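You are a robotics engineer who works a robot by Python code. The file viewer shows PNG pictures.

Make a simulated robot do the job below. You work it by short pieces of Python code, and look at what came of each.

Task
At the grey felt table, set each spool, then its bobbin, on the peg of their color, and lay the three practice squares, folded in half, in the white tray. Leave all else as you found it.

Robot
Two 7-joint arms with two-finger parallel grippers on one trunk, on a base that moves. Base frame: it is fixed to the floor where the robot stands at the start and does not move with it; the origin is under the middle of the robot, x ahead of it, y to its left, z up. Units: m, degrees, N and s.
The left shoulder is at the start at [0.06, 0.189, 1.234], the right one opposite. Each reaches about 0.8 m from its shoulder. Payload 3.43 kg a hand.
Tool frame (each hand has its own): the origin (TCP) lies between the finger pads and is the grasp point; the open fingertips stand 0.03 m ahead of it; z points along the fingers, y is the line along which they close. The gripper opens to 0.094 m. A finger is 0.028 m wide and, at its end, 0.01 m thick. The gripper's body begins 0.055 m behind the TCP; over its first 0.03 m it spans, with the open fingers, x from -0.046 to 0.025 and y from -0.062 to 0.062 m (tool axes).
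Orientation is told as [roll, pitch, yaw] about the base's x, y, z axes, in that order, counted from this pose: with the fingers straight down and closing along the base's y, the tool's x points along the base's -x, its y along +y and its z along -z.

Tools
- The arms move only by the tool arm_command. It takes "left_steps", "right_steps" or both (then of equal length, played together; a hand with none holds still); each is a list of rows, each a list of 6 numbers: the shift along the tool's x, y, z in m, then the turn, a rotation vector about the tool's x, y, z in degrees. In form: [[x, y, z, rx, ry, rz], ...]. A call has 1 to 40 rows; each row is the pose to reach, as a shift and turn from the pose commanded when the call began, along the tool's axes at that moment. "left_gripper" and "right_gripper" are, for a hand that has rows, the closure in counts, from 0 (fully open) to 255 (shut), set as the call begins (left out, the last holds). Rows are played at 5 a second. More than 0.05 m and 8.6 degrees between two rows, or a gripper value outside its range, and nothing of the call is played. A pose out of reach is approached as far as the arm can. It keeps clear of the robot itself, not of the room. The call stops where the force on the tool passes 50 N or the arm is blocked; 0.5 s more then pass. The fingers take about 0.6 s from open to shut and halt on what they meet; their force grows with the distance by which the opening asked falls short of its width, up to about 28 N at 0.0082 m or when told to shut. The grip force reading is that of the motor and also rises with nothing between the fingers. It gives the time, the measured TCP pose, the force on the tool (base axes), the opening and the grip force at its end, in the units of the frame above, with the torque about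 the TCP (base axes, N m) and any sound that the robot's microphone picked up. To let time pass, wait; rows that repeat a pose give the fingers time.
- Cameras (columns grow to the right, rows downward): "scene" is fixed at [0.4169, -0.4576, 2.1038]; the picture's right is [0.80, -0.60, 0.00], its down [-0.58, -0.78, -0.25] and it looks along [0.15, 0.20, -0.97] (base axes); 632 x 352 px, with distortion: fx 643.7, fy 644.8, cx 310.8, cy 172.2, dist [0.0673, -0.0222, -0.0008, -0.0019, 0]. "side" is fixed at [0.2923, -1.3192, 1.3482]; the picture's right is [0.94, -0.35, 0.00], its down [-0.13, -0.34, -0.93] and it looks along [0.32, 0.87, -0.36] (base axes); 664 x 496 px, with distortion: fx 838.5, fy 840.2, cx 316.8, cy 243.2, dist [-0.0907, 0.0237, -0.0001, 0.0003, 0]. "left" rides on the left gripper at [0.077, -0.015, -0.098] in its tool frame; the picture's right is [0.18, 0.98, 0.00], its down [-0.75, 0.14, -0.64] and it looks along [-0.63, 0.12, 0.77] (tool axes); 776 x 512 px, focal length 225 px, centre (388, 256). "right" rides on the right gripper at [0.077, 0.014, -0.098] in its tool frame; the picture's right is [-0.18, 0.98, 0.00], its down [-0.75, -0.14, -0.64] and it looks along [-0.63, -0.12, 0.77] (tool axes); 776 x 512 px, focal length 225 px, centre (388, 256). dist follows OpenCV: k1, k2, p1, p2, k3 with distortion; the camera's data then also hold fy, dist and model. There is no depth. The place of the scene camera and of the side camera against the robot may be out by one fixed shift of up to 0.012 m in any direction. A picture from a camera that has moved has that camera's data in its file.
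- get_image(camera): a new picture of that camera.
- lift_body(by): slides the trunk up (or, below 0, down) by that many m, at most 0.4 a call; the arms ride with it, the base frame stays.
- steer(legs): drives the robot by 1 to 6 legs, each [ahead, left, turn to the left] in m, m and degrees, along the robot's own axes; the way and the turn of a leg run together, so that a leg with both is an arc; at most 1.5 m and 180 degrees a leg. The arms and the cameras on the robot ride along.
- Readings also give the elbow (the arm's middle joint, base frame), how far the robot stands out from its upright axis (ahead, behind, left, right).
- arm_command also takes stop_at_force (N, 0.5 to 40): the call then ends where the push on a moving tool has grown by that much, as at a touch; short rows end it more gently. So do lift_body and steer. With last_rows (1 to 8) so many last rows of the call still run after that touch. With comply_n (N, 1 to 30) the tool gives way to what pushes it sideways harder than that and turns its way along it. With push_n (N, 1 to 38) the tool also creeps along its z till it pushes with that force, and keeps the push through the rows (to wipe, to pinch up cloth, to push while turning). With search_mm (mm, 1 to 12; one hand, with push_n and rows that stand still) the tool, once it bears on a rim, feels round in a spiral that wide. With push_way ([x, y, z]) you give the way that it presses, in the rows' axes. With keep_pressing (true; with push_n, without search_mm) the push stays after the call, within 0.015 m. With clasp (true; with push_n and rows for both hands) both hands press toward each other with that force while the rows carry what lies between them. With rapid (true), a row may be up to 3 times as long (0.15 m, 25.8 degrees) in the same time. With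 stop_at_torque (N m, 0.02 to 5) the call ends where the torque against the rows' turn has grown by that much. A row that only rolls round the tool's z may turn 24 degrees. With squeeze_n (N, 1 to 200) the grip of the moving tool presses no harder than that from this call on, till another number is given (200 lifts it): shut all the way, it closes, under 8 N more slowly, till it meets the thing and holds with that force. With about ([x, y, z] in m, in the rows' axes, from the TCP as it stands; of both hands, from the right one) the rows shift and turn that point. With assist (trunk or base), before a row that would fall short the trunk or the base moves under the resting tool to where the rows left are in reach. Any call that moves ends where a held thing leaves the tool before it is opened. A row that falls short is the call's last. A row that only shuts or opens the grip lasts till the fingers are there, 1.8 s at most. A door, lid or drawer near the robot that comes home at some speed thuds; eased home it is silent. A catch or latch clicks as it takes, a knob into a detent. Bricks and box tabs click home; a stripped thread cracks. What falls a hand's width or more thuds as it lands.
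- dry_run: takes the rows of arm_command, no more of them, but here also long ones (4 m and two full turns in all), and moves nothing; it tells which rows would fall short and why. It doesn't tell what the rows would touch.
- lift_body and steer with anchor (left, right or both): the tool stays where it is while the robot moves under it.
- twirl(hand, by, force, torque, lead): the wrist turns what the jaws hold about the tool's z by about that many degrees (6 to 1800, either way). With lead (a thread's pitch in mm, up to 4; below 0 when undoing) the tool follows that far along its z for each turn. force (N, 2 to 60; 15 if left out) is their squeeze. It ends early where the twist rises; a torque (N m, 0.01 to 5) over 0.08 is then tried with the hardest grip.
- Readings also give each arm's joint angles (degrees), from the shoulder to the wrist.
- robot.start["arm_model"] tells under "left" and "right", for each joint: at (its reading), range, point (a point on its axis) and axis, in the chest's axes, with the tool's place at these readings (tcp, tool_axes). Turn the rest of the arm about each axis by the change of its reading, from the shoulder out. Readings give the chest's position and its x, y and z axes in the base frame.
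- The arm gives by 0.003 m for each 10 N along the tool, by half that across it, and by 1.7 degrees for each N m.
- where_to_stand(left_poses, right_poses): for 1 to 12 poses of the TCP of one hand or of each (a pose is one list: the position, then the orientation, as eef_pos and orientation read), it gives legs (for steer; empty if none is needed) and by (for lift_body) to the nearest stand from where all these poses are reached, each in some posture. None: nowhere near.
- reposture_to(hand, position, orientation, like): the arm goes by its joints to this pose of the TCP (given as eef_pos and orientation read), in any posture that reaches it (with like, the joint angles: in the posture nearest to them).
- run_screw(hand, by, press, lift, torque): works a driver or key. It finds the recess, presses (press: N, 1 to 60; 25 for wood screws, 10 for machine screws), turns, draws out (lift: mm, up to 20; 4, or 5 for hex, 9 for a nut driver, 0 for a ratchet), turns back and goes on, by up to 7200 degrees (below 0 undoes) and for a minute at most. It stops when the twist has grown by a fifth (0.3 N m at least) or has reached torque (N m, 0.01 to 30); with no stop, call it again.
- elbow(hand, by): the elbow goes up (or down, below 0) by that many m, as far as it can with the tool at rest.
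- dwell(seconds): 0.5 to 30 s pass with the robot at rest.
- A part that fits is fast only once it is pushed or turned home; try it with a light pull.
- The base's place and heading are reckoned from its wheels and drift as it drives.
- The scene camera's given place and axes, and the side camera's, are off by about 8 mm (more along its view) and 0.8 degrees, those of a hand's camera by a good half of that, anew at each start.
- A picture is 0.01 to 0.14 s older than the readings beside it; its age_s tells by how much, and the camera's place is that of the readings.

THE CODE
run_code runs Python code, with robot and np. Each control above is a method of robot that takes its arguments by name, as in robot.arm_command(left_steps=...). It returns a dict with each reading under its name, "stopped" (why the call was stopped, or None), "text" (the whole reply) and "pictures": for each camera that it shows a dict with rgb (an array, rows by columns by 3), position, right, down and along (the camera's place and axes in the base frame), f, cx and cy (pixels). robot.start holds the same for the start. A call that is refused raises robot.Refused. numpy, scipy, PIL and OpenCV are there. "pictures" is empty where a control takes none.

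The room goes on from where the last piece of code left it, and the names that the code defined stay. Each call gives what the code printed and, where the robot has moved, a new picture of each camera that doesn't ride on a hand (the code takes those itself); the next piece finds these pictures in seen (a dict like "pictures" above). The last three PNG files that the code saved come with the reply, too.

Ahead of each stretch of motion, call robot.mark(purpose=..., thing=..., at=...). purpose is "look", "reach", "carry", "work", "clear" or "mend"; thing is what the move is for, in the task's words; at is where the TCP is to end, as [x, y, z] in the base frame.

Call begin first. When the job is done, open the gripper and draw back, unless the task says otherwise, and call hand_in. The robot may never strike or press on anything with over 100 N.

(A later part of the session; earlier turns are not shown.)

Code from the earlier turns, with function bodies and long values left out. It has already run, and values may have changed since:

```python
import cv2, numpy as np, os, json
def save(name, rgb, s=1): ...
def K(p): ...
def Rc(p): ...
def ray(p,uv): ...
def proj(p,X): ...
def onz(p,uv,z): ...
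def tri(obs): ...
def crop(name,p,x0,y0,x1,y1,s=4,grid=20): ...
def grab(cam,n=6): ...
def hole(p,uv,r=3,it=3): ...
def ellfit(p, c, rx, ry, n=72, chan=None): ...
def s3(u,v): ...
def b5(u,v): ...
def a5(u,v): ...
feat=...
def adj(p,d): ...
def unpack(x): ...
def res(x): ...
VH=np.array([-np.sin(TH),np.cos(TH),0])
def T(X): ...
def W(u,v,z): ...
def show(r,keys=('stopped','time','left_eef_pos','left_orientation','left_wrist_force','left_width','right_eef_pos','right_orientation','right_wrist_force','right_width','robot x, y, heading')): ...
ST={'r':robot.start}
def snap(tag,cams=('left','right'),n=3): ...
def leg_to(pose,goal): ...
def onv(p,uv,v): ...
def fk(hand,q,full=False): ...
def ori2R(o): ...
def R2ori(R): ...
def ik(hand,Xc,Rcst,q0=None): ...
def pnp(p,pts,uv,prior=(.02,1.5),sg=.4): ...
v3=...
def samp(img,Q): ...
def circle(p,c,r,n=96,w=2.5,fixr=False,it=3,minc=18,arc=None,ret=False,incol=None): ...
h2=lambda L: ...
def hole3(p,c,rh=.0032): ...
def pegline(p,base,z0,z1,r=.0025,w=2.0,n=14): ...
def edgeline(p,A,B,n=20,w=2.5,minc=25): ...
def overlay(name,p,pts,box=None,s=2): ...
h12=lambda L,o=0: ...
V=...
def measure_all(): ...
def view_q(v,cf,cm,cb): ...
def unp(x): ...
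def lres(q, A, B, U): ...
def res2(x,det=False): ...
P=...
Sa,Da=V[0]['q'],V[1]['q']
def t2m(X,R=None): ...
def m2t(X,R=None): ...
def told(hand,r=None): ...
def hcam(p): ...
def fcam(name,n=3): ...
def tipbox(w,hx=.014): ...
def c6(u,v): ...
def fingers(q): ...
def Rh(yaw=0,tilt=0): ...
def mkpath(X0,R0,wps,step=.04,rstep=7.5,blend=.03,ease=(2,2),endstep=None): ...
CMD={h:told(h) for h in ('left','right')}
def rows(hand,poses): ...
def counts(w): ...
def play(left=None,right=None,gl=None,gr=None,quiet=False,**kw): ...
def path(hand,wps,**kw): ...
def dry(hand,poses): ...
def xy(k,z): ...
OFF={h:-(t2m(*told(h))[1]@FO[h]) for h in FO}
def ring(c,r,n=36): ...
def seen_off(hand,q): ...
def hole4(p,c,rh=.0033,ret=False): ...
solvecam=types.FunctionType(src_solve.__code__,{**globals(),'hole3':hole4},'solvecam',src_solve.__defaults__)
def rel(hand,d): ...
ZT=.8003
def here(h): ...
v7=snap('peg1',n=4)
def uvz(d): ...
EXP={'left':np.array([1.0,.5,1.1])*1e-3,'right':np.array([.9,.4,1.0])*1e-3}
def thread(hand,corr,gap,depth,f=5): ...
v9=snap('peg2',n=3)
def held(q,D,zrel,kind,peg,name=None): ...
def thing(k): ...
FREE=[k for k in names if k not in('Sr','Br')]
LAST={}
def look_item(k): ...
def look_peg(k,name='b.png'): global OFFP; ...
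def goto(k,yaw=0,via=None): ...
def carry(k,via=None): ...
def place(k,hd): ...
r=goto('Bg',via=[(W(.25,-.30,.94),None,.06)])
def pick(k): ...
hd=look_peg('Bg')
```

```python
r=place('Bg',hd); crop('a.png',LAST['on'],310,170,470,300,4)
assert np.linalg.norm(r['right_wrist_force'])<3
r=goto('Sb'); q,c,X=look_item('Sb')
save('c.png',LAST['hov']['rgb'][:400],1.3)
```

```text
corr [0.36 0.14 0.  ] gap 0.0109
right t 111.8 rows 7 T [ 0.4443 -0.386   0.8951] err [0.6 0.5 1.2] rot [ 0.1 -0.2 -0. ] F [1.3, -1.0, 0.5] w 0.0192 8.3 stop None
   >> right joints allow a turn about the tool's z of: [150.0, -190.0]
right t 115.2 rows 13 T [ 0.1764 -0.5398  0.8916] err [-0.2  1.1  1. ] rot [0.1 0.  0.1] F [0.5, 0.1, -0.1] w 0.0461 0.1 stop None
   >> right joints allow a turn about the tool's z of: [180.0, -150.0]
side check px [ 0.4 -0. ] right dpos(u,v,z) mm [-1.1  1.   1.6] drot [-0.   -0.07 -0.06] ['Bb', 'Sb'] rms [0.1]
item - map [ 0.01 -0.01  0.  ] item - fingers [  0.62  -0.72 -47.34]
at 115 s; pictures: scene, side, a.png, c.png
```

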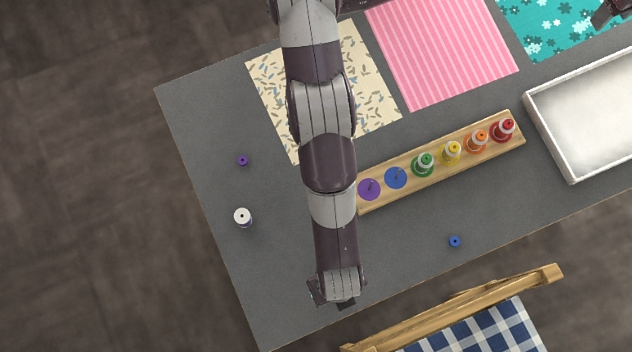

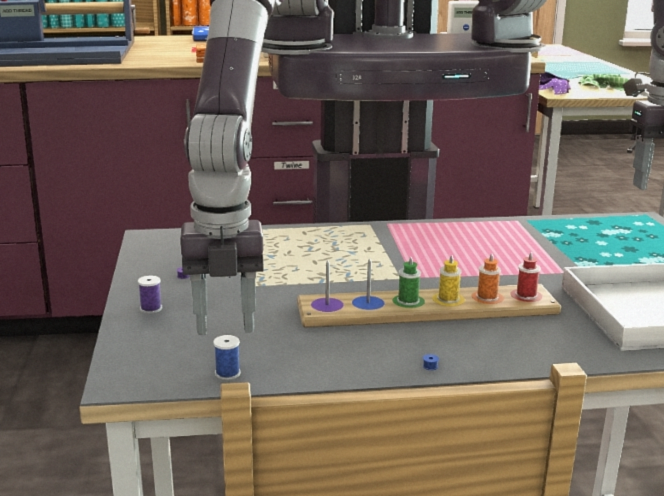

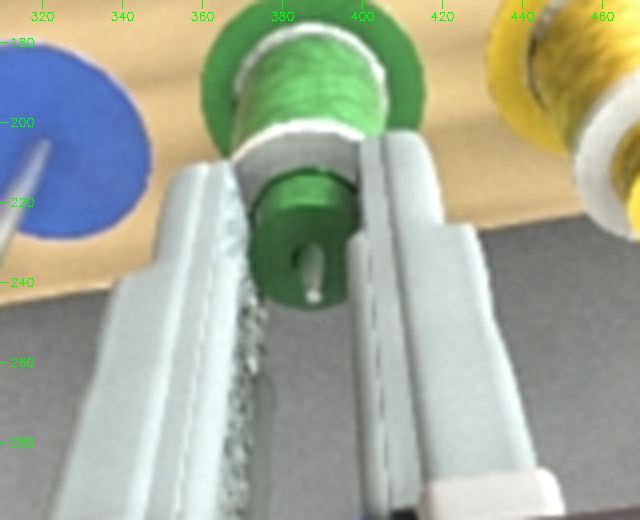

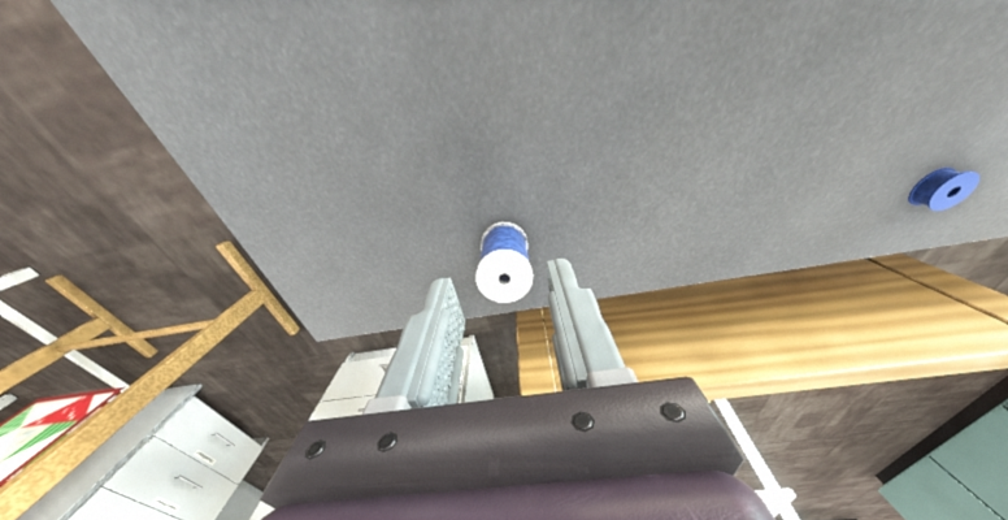

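```python
pick('Sb'); carry('Sb'); hd=look_peg('Sb')
```

```text
>> right joints allow a turn about the tool's z of: [180.0, -150.0]
right t 118.0 rows 1 T [ 0.176  -0.5405  0.844 ] err [-0.4  0.4  1.6] rot [-0.1  0.3  0.1] F [0.3, 0.2, 0.0] w 0.0309 8.1 stop None
   >> left_mean force: [0.16, 0.22, 0.38]
   >> right_mean force: [0.15, 0.09, -0.27]
   >> right joints allow a turn about the tool's z of: [180.0, -150.0]
right t 120.6 rows 11 T [ 0.3839 -0.3868  0.9427] err [0.3 0.4 1.5] rot [ 0.   0.3 -0. ] F [0.0, -0.1, -0.2] w 0.0309 7.3 stop None
   >> right joints allow a turn about the tool's z of: [160.0, -180.0]
right dpos(u,v,z) mm [-1.8  0.9  0.5] drot [0.03 0.17 0.11] ['Dp1.0', 'Db0.9', 'Dg0.7', 'Dy0.8', 'Do0.7', 'pp14', 'c1cd'] rms [0.2, 0.2, 0.2, 0.3, 0.4, 0.6, 0.3]
hole px [386.67 256.52] by grasp height [-1.31 -1.   57.61] | by side [-1.09  0.1  58.96] side du px 0.03 | bottom [-1.37  0.14 12.68] 0.86 | in fingers [-0.8 -0.1 -0.9]
at 121 s; pictures: scene, side, b.png
```

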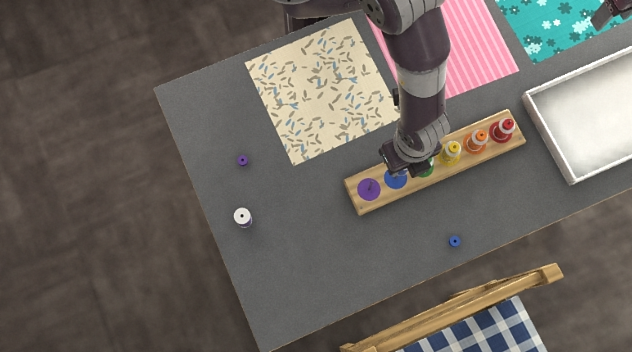

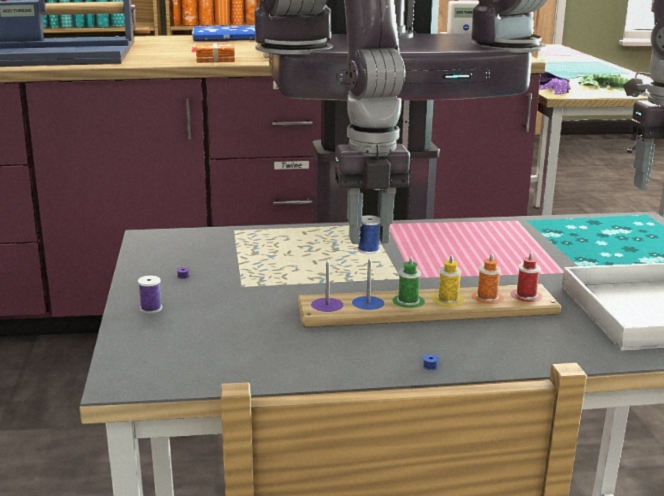

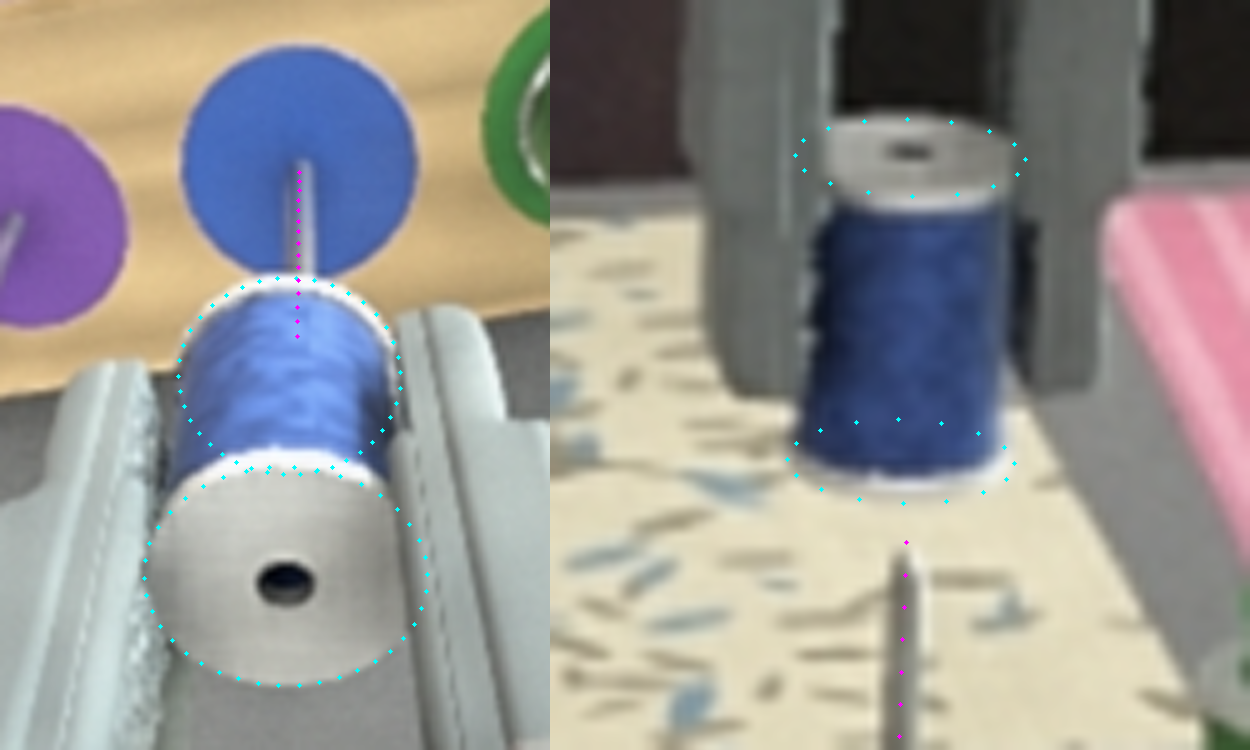

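```python
EXP['right']=np.array([.3,.35,1.1])*1e-3; OFFP=seen_off('right',LAST['q'])-EXP['right']
r=place('Sb',hd); crop('a.png',LAST['on'],310,170,470,300,4)
assert np.linalg.norm(r['right_wrist_force'])<3
OFF['right']=np.array([.0036,-.0021,-.0012])
r=goto('Bb'); q,c,X=look_item('Bb')
save('c.png',LAST['hov']['rgb'][:400],1.3)
o=circle(q,P['Bb'],.0104); print(o)
Xf,Rf=fingers(q); D=LAST['side']; overlay('b.png',D,[proj(D,Xf+tipbox(ST['r']['right_width']+.0015)@Rf.T)],(390,300,470,380),10); 
```

```text
corr [1.28 0.15 0.  ] gap 0.0125
right t 124.3 rows 17 T [ 0.3853 -0.386   0.8615] err [0.4 0.9 0.9] rot [0.1 0.1 0.1] F [0.5, -0.7, -0.1] w 0.0309 7.8 stop None
   >> right joints allow a turn about the tool's z of: [160.0, -180.0]
right t 127.1 rows 11 T [ 0.4386 -0.5514  0.8664] err [ 0.5 -0.2  1.6] rot [0.4 0.1 0.1] F [0.4, -0.1, -0.4] w 0.0399 0.1 stop None
   >> right joints allow a turn about the tool's z of: [150.0, -180.0]
side check px [-0.  -0.2] right dpos(u,v,z) mm [-1.6 -0.1  0.1] drot [-0.    0.03 -0.02] ['Bb'] rms [0.0]
item - map [0.01 0.   0.  ] item - fingers [ -0.78   1.67 -54.85]
(array([ 0.7673, -0.4904,  0.8118]), np.float64(0.010352160026325039), np.float64(0.875))
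at 127 s; pictures: scene, side, a.png, c.png, b.png
```

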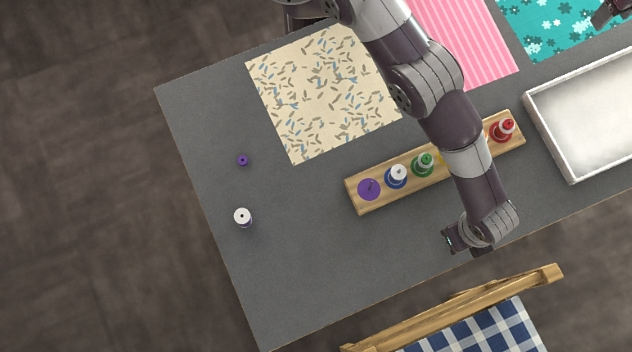

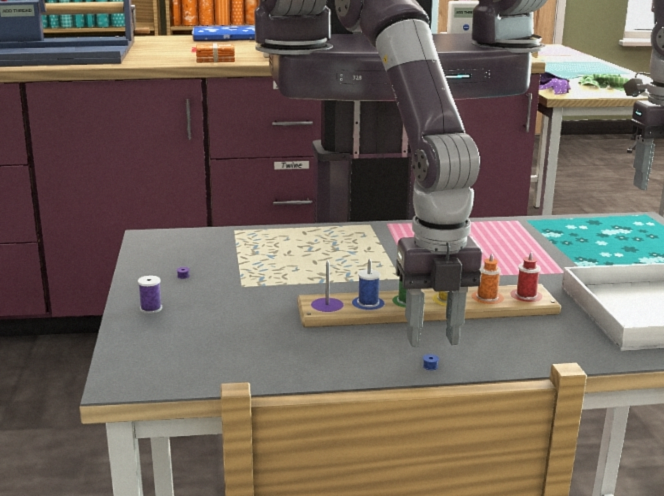

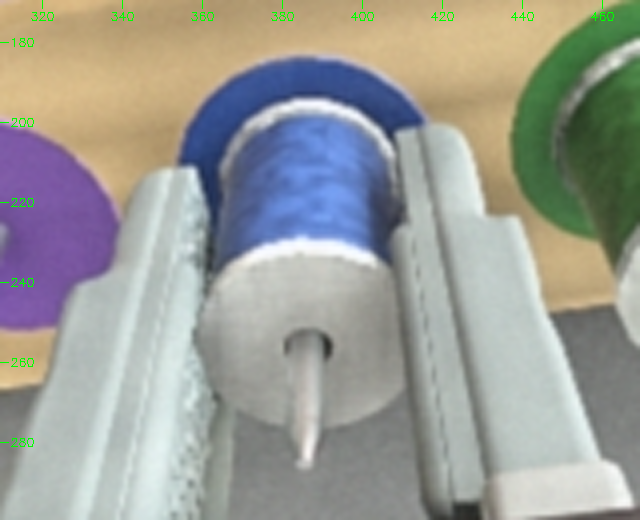

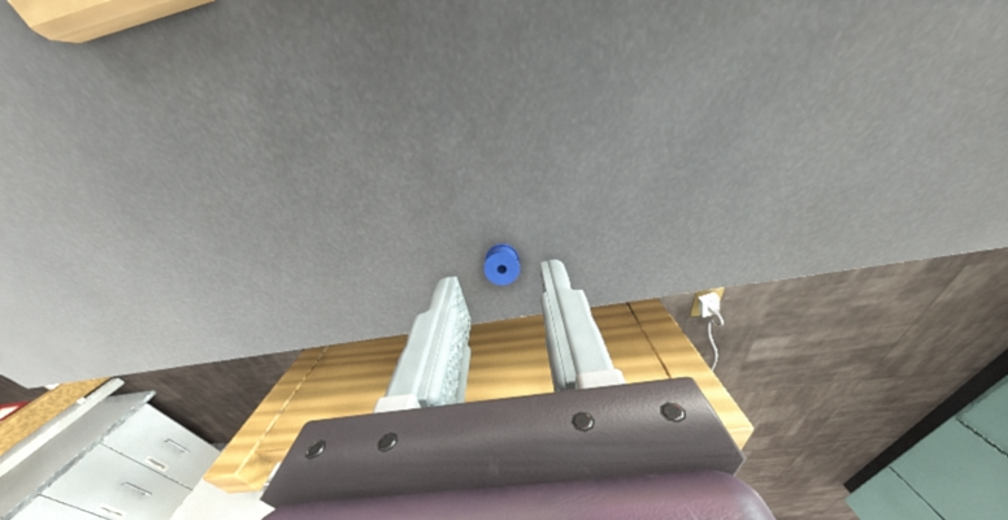

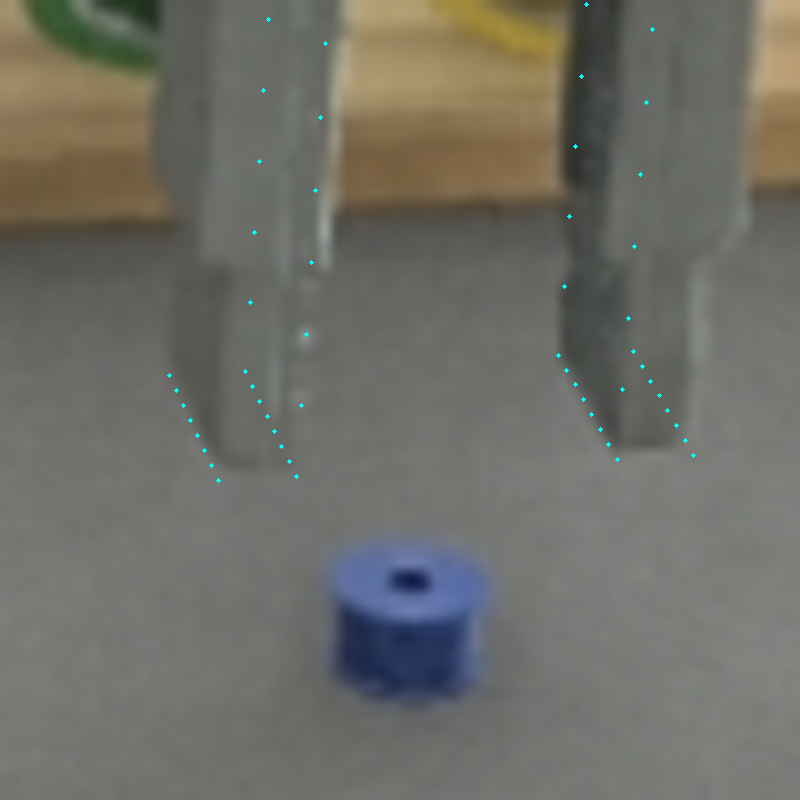

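```python
LAST['X']=LAST['X']+np.array([0,0,.0009])+.0006*VH
pick('Bb'); carry('Bb'); hd=look_peg('Bb')
```

```text
>> right joints allow a turn about the tool's z of: [150.0, -180.0]
right t 129.9 rows 1 T [ 0.4374 -0.5508  0.831 ] err [-0.3 -0.1  0.9] rot [0.  0.1 0.1] F [0.2, -0.6, -0.1] w 0.0192 8.0 stop None
   >> left_mean force: [-0.52, 0.24, 0.58]
   >> right_mean force: [0.27, -0.27, 0.03]
   >> right joints allow a turn about the tool's z of: [150.0, -180.0]
right t 131.9 rows 8 T [ 0.3853 -0.3867  0.9281] err [0.8 0.8 1. ] rot [-0.3 -0.1  0.2] F [0.2, -0.7, 0.0] w 0.0192 8.2 stop None
   >> right joints allow a turn about the tool's z of: [160.0, -180.0]
right dpos(u,v,z) mm [-1.4 -0.6  1. ] drot [0.01 0.06 0.05] ['Dp1.0', 'Db0.7', 'Dg0.7', 'Dy0.7', 'Do0.6', 'pp14', 'c1cd'] rms [0.2, 0.2, 0.3, 0.3, 0.4, 0.7, 0.2]
hole px [386.77 234.98] by grasp height [ 0.77 -1.84 23.02] | by side [ 0.95 -0.87 24.45] side du px 0.84 | bottom [ 0.81 -1.65 12.24] 0.72 | in fingers [-0.2 -0.  19.6]
at 132 s; pictures: scene, side, b.png
```

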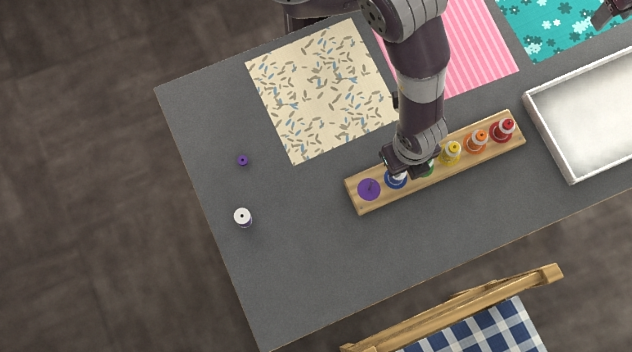

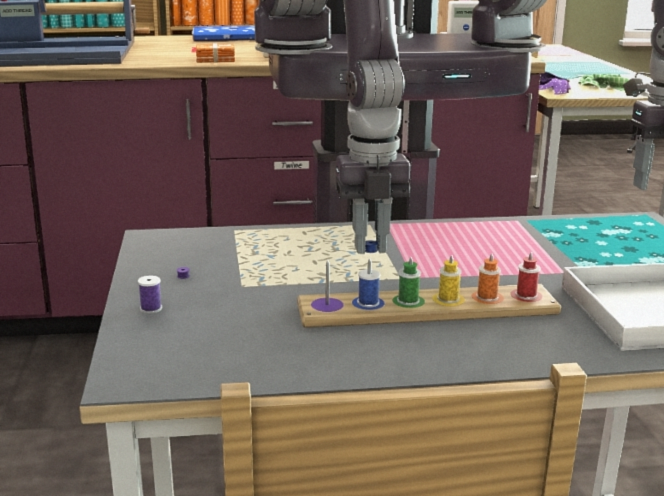

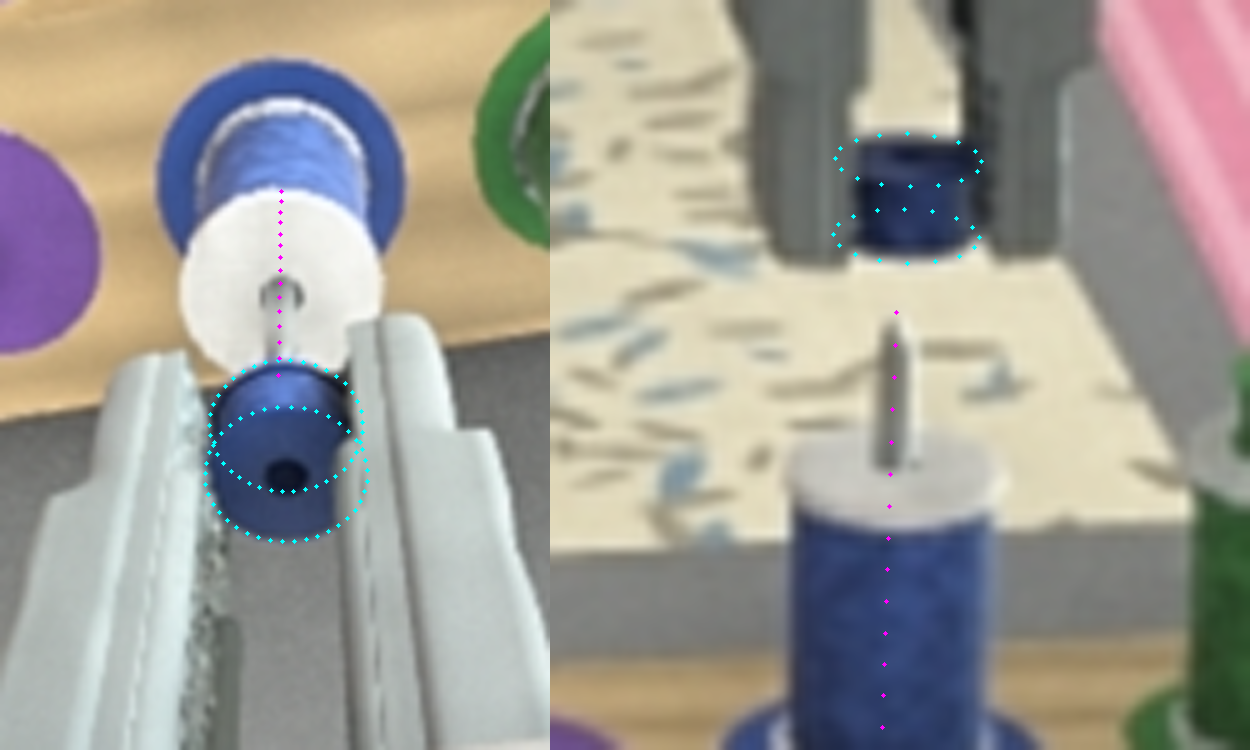

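```python
hd2=dict(hd); hd2['top']=hd['top']+.0005*VH; hd2['bot']=hd['bot']+.0005*VH
r=place('Bb',hd2); crop('a.png',LAST['on'],310,170,470,300,4)
assert np.linalg.norm(r['right_wrist_force'])<4
OFF['right']=np.array([.0016,-.0012,-.0014]); OFFP=np.array([.0031,-.0019,-.0014])
r=goto('Sp'); q,c,X=look_item('Sp')
save('c.png',LAST['hov']['rgb'][:400],1.3)
```

```text
corr [-0.84  1.01  0.  ] gap 0.0122
right t 133.7 rows 7 T [ 0.3846 -0.3862  0.8933] err [ 0.2 -0.2  1.2] rot [-0.2 -0.1  0.1] F [1.0, -2.7, 0.3] w 0.0192 9.0 stop None
   >> right joints allow a turn about the tool's z of: [160.0, -180.0]
right t 137.8 rows 14 T [ 0.0678 -0.3396  0.892 ] err [0.2 0.6 1.4] rot [-0.  -0.1  0.1] F [0.4, -0.9, -0.2] w 0.0461 0.0 stop None
   >> right joints allow a turn about the tool's z of: [210.0, -130.0]
side check px [-0.2  0.1] right dpos(u,v,z) mm [0.6 1.  0.6] drot [-0.04  0.   -0.13] ['Sp', 'Dp0.9', 'pp8', 'c1cd'] rms [0.2, 0.3, 0.4, 0.2]
item - map [ 0.   -0.03  0.  ] item - fingers [ -0.37  -0.6  -46.74]
at 138 s; pictures: scene, side, a.png, c.png
```

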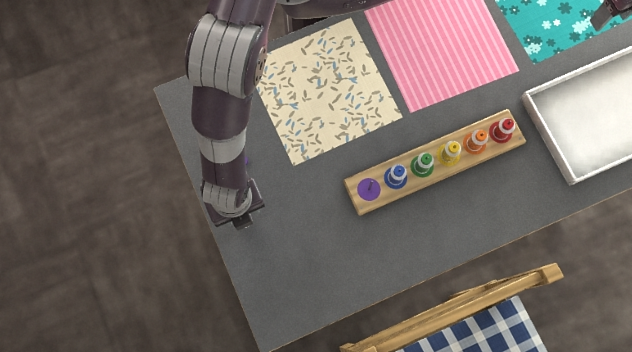

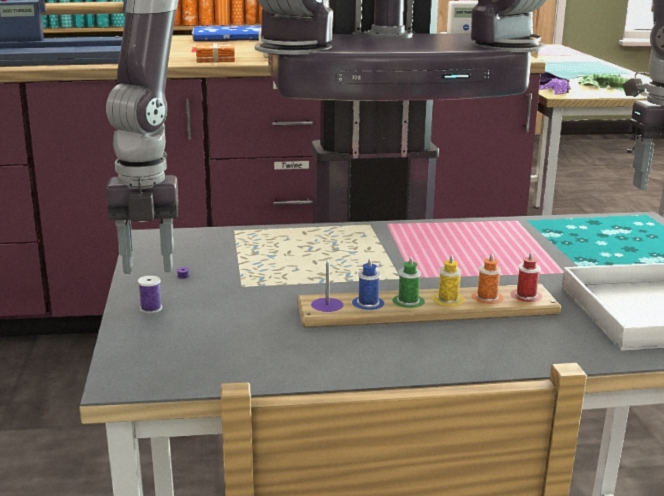

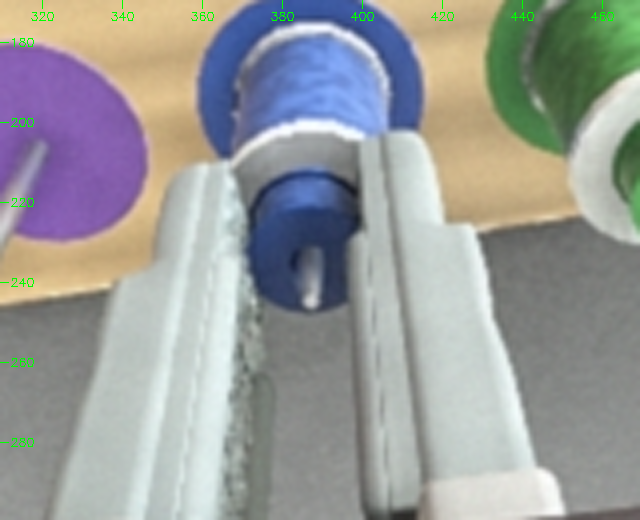

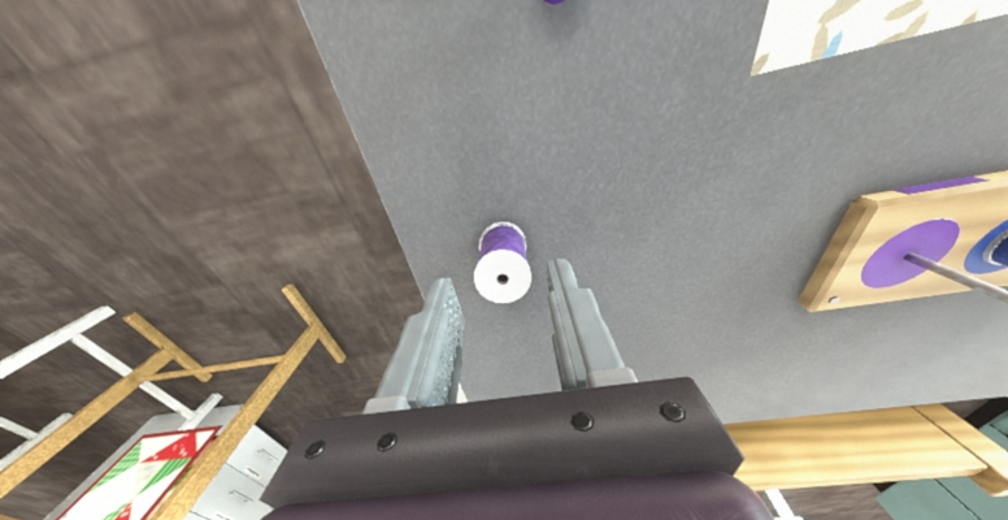

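```python
pick('Sp'); carry('Sp'); hd=look_peg('Sp')
```

```text
>> right joints allow a turn about the tool's z of: [210.0, -130.0]
right t 140.6 rows 1 T [ 0.0676 -0.3395  0.8441] err [0.5 1.  1.1] rot [-0.   0.   0.1] F [-0.1, 0.7, 1.7] w 0.0298 8.0 stop None
   >> left_mean force: [0.0, -0.01, 0.6]
   >> right_mean force: [0.34, -0.13, 0.32]
   >> right joints allow a turn about the tool's z of: [210.0, -130.0]
right t 143.3 rows 11 T [ 0.3253 -0.3875  0.9406] err [0.9 0.  0.6] rot [-0.   0.   0.1] F [0.6, 0.3, -0.7] w 0.0296 8.4 stop None
   >> right joints allow a turn about the tool's z of: [170.0, -170.0]
right dpos(u,v,z) mm [-0.9  1.3  1.1] drot [0.01 0.27 0.03] ['Dp0.9', 'Db0.7', 'Dg0.7', 'Dy0.7', 'c1cd'] rms [0.2, 0.3, 0.3, 0.4, 0.2]
hole px [386.52 255.21] by grasp height [ 1.14  0.32 57.5 ] | by side [ 1.04 -0.2  56.86] side du px 0.08 | bottom [ 0.96  0.55 11.58] 0.92 | in fingers [ 0.  -0.1 -0.8]
at 143 s; pictures: scene, side, b.png
```

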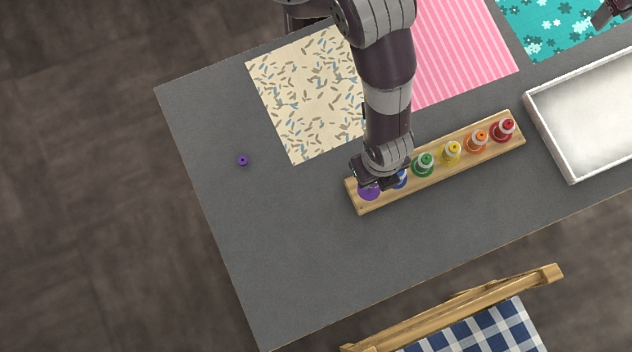

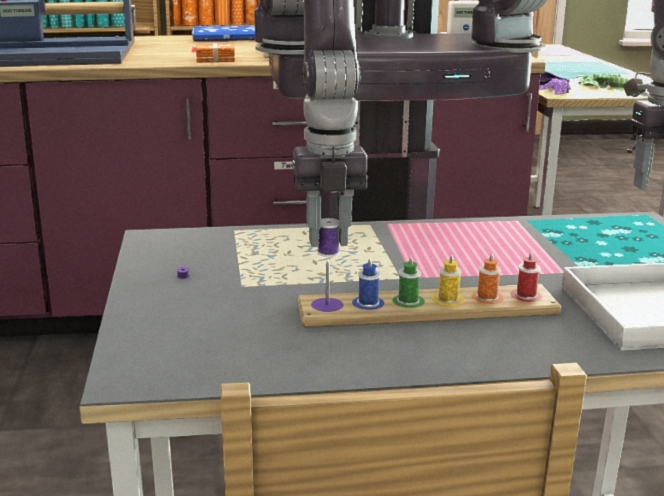

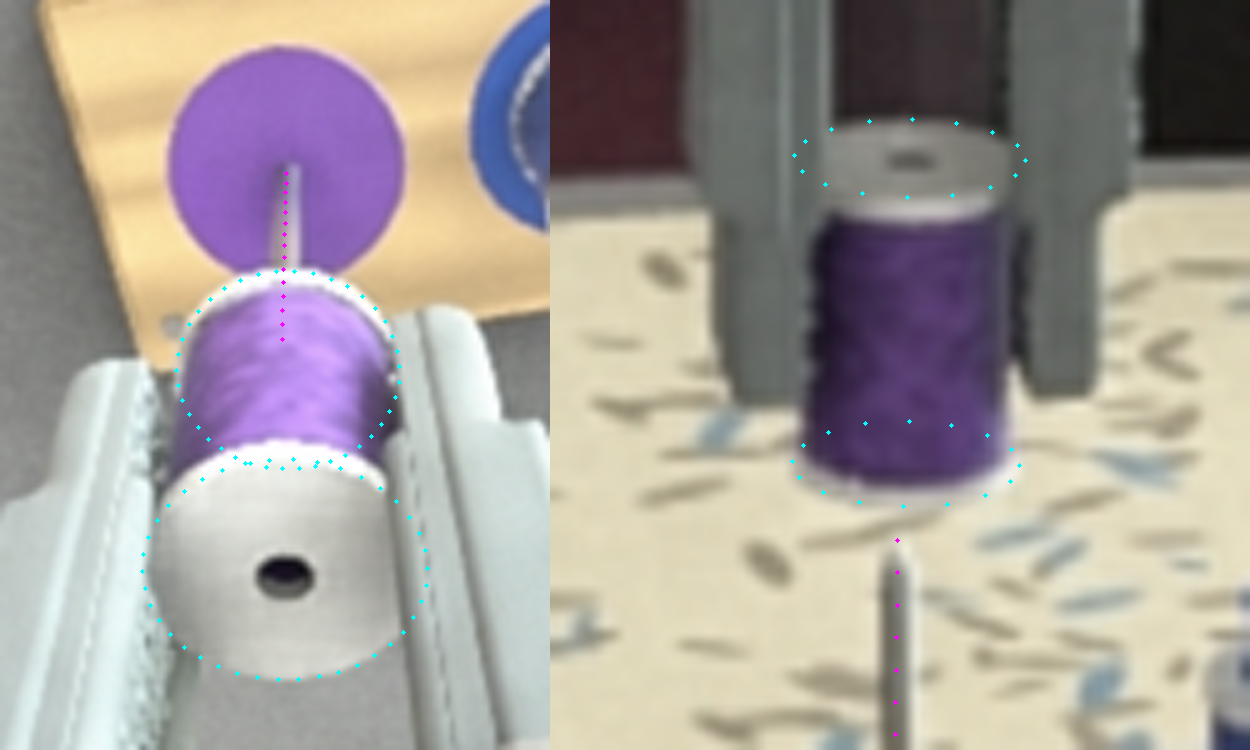

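```python
r=place('Sp',hd); crop('a.png',LAST['on'],310,170,470,300,4)
assert np.linalg.norm(r['right_wrist_force'])<4
OFF['right']=np.array([.0006,-.0008,-.0014])
r=goto('Bp'); q,c,X=look_item('Bp')
save('c.png',LAST['hov']['rgb'][:400],1.3)
```

```text
corr [-1.02 -0.3   0.  ] gap 0.0114
right t 147.0 rows 16 T [ 0.3244 -0.3882  0.8609] err [ 0.2 -0.1  1.3] rot [-0.  -0.1  0.1] F [0.2, -0.3, 0.0] w 0.0296 8.2 stop None
   >> right joints allow a turn about the tool's z of: [170.0, -170.0]
right t 150.3 rows 14 T [ 0.1111 -0.2255  0.8657] err [0.6 0.1 1.1] rot [-0.   0.   0.1] F [0.3, -0.2, 0.3] w 0.0396 0.0 stop None
   >> right joints allow a turn about the tool's z of: [360.0, -280.0]
side check px [0. 0.] right dpos(u,v,z) mm [ 0.7 -0.   0.2] drot [-0.   -0.05 -0.09] ['Bp', 'c1cd', 'c1da'] rms [0.1, 0.5, 0.1]
item - map [-0.01 -0.01  0.  ] item - fingers [ -0.56   0.48 -54.2 ]
at 150 s; pictures: scene, side, a.png, c.png
```

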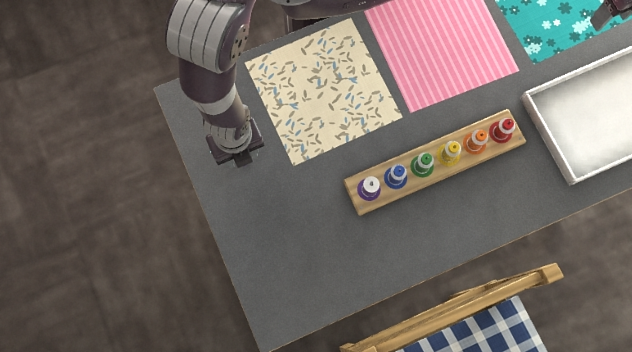

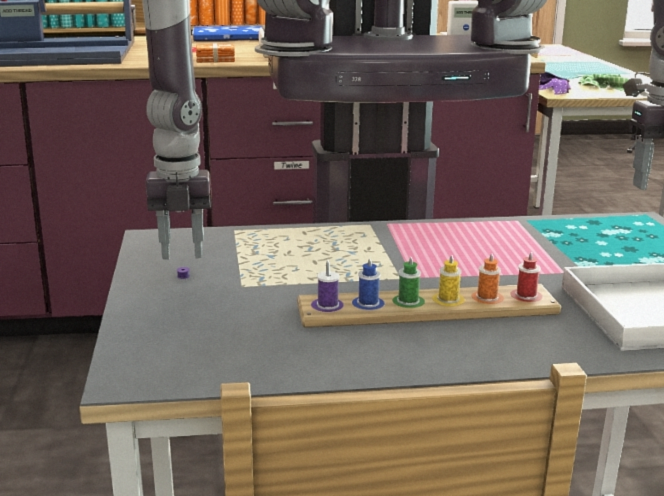

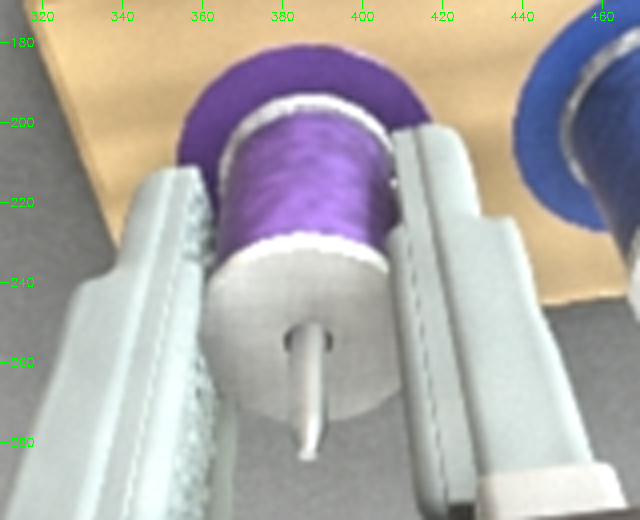

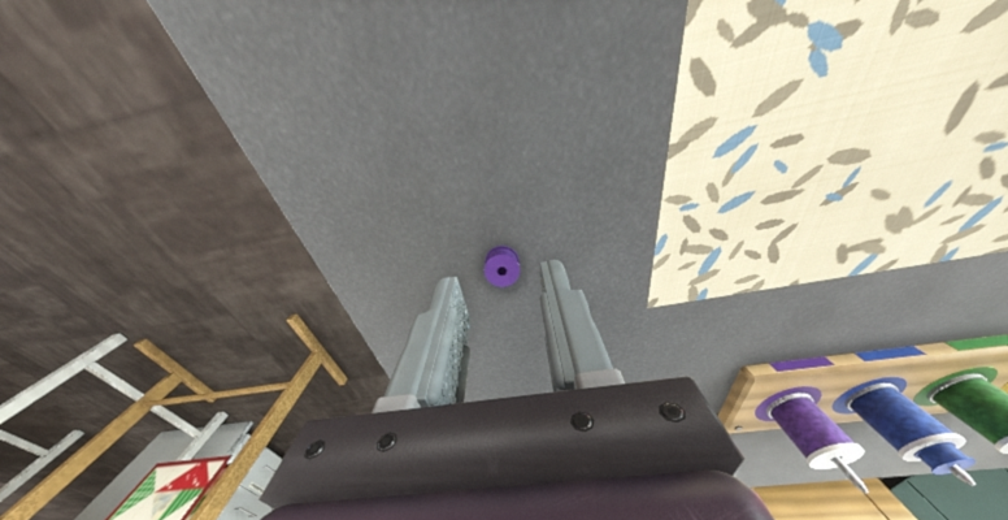

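```python
pick('Bp'); carry('Bp'); hd=look_peg('Bp')
```

```text
>> right joints allow a turn about the tool's z of: [360.0, -280.0]
right t 153.0 rows 1 T [ 0.1108 -0.2246  0.8321] err [0.6 0.7 1.1] rot [-0.   0.   0.1] F [0.4, -0.1, -0.3] w 0.0187 8.3 stop None
   >> left_mean force: [-0.12, -0.12, 0.57]
   >> right_mean force: [0.28, -0.29, 0.13]
   >> right joints allow a turn about the tool's z of: [360.0, -280.0]
right t 155.7 rows 11 T [ 0.3249 -0.387   0.9271] err [1.1 0.7 0.8] rot [-0.  -0.1  0.1] F [0.1, -0.1, 0.1] w 0.0187 8.0 stop None
   >> right joints allow a turn about the tool's z of: [170.0, -170.0]
right dpos(u,v,z) mm [-1.1  0.9  0.6] drot [0.01 0.12 0.11] ['Dp0.7', 'Db0.7', 'Dg0.7', 'Dy0.6', 'c1cd'] rms [0.3, 0.2, 0.4, 0.5, 0.2]
hole px [386.81 233.58] by grasp height [ 1.01  0.26 21.51] | by side [ 0.95 -0.04 21.05] side du px 0.14 | bottom [ 0.91 -0.15  9.78] 0.86 | in fingers [ 0.   0.  20.8]
at 156 s; pictures: scene, side, b.png
```

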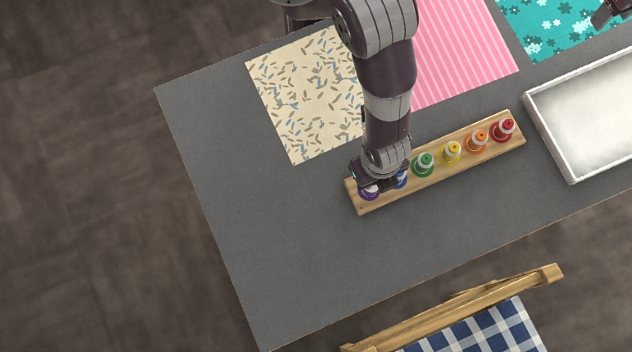

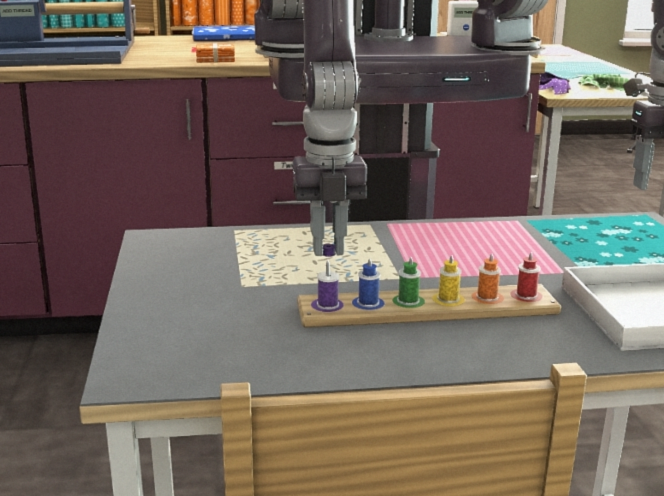

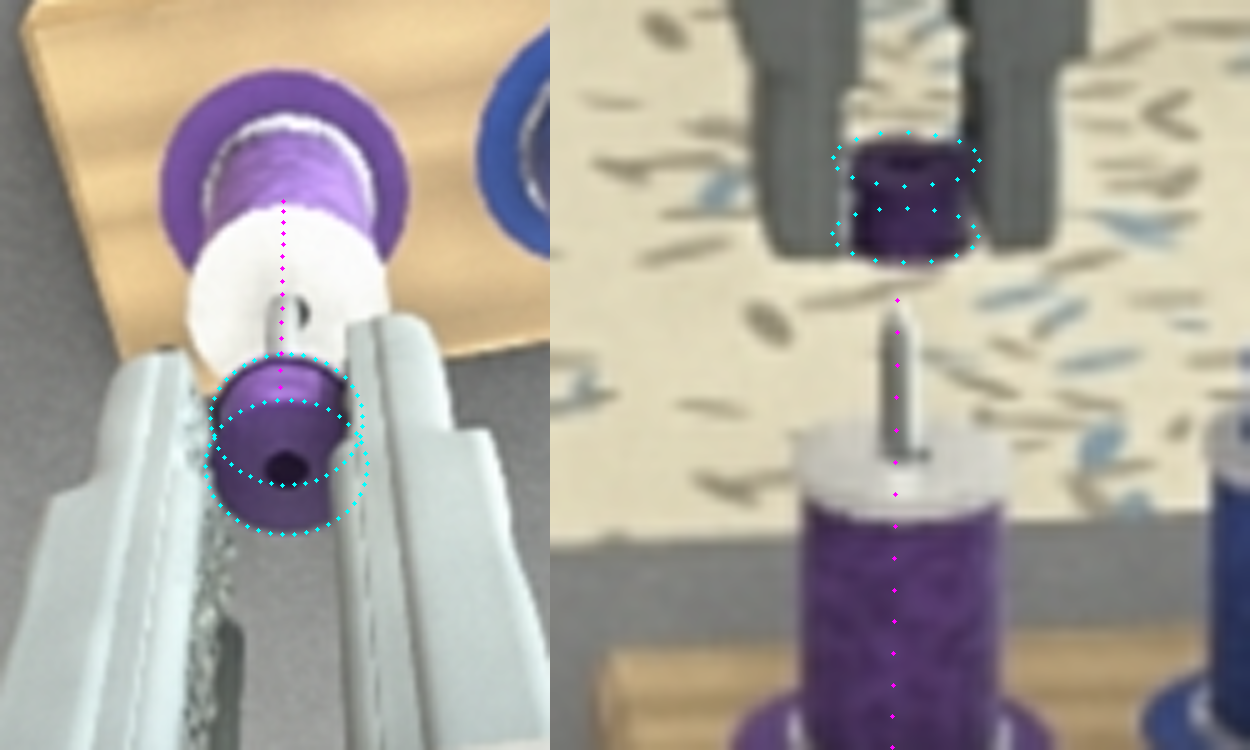

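```python
r=place('Bp',hd); crop('a.png',LAST['on'],310,170,470,300,4)
q3=solvecam(v3['left'],discs='pbgyor',pegs='pbgyor',edges=['c2cd'],it=2)
q7=solvecam(v7['left'],discs='pbgyor',pegs='bgyo',edges=['c2cd'],it=2)
q9r=solvecam(v9['right'],discs='bgyor',pegs='gyo',edges=['c2cd'],it=2,prior=(.004,.15))
q9l=solvecam(v9['left'],discs='gyor',pegs='gyo',edges=['c2cd'],it=3,prior=(.004,.15))
def show3(name,obs): X,e=tri(obs); print(name,T(X),[a.tolist() for a in e]); return X
show3('rim near -u outer',[(q9l,h2((466,352))),(q7,h2((977,276))),(q9r,h2((972,199))),(Da,feat['tr1'][1])])
show3('rim far -u outer',[(q9r,h2((944,581))),(Sa,feat['tr2'][0]),(Da,feat['tr2'][1])])
show3('rim far +u',[(q7,h2((1253,645))),(q3,h2((1345,639)))])
for z in (.834,.836): print(z,T(onz(q9l,h2([(466,352),(482,362),(1036,455),(1021,456)]),z)),T(onz(q7,h2([(1253,645),(1232,630)]),z)))
print('floor corner far +u',[T(onz(q7,h2((1226,608)),z)) for z in (.802,.805)],[T(onz(q9r,h2((1503,470)),z)) for z in (.802,.805)])
show3('floor far +u',[(q7,h2((1226,608))),(q9r,h2((1503,470))),(q3,h2((1316,607)))])
print('outer foot',T(onz(q9l,h2([(497,327),(1015,423)]),ZT)))
print('teal',T(onz(q9l,h2([(600,246),(1046,323),(580,0),(1216,0)]),ZT)),T(onz(Da,[b5(1182,101),b5(1783,72)],ZT)))
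print('pink',T(onz(Da,b5(1140,103),ZT)),T(onz(V[6]['q'],h12([(795,257),(805,259)]),ZT)))
print('table end',T(onz(q9l,h2([(1268,0),(1020,410)]),ZT)))
print('legs far',T(onz(V[6]['q'],h12([(634,160),(640,152)]),0)),T(onz(V[7]['q'],h12([(1675,103),(1682,90)],931),0)))
crop('b.png',q9l,200,100,560,320,5)
```

```text
corr [-0.95  0.02  0.  ] gap 0.0098
right t 157.6 rows 7 T [ 0.3243 -0.387   0.8946] err [0.5 0.2 1.1] rot [-0.  -0.1  0.1] F [0.2, -0.3, 0.0] w 0.0187 8.5 stop None
   >> right joints allow a turn about the tool's z of: [170.0, -170.0]
left dpos(u,v,z) mm [0.2 0.1 0. ] drot [-0.03  0.02 -0.  ] ['Dp0.9', 'Db1.0', 'Dg1.0', 'Dy0.9', 'Do0.9', 'Dr0.9', 'pp14', 'pb13', 'pg14', 'py14', 'po14', 'pr14', 'c2cd'] rms [0.3, 0.2, 0.3, 0.3, 0.2, 0.2, 0.5, 0.5, 0.5, 0.2, 0.5, 0.5, 0.2]
left dpos(u,v,z) mm [ 0.6  1.  -0.1] drot [-0.05  0.   -0.03] ['Dp0.4', 'Db0.9', 'Dg1.0', 'Dy0.9', 'Do0.9', 'Dr0.8', 'pb14', 'pg12', 'py14', 'po14', 'c2cd'] rms [0.3, 0.2, 0.2, 0.5, 0.2, 0.3, 0.8, 0.8, 0.1, 0.2, 0.2]
right dpos(u,v,z) mm [-2.1  0.6 -1.1] drot [-0.11  0.14  0.03] ['Db0.8', 'Dg1.0', 'Dy0.9', 'Do0.9', 'Dr0.7', 'pg12', 'py10', 'po14', 'c2cd'] rms [0.2, 0.3, 0.4, 0.2, 0.3, 0.6, 0.6, 1.0, 0.2]
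left dpos(u,v,z) mm [ 0.7  2.2 -0.2] drot [ 0.13 -0.12  0.03] ['Dg0.5', 'Dy0.8', 'Do0.8', 'Dr0.8', 'py14', 'po13', 'c2cd'] rms [0.4, 0.3, 0.3, 0.3, 1.3, 1.1, 0.2]
rim near -u outer [ 0.6993 -0.3356  0.8346] [[-0.3, 1.5], [2.0, -1.5], [-1.2, -0.4], [0.0, 0.5]]
rim far -u outer [ 0.6993 -0.5408  0.8335] [[-1.6, 0.3], [1.0, -0.9], [-0.1, 0.7]]
rim far +u [ 1.0232 -0.5332  0.8403] [[-0.0, -0.1], [0.0, 0.1]]
0.834 [[ 0.6997 -0.3341  0.834 ]
 [ 0.7069 -0.3383  0.834 ]
 [ 1.0363 -0.3345  0.834 ]
 [ 1.0275 -0.337   0.834 ]] [[ 1.0366 -0.5405  0.834 ]
 [ 1.0039 -0.5267  0.834 ]]
0.836 [[ 0.7009 -0.3331  0.836 ]
 [ 0.7081 -0.3372  0.836 ]
 [ 1.0347 -0.3335  0.836 ]
 [ 1.026  -0.336   0.836 ]] [[ 1.0324 -0.5382  0.836 ]
 [ 1.     -0.5245  0.836 ]]
floor corner far +u [array([ 1.035 , -0.5357,  0.802 ]), array([ 1.0296, -0.5328,  0.805 ])] [array([ 1.0369, -0.5375,  0.802 ]), array([ 1.0315, -0.5344,  0.805 ])]
floor far +u [ 1.0201 -0.528   0.8114] [[0.4, 0.7], [-0.1, 0.2], [-0.3, -0.8]]
outer foot [[ 0.7007 -0.3318  0.8003]
 [ 1.0344 -0.3311  0.8003]]
teal [[ 0.7634 -0.2768  0.8003]
 [ 1.0176 -0.2674  0.8003]
 [ 0.7607 -0.1885  0.8003]
 [ 1.0127 -0.1401  0.8003]] [[ 0.7547 -0.0237  0.8003]
 [ 1.0084 -0.0143  0.8003]]
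pink [ 0.7376 -0.0243  0.8003] [[ 0.7383 -0.0256  0.8003]
 [ 0.7508 -0.0256  0.8003]]
table end [[ 1.0332 -0.1362  0.8003]
 [ 1.0326 -0.3216  0.8003]]
legs far [[ 0.9855 -0.0601  0.    ]
 [ 0.9915 -0.034   0.    ]] [[ 0.9899 -0.0654  0.    ]
 [ 0.9965 -0.033   0.    ]]
at 158 s; pictures: scene, side, a.png, b.png
```

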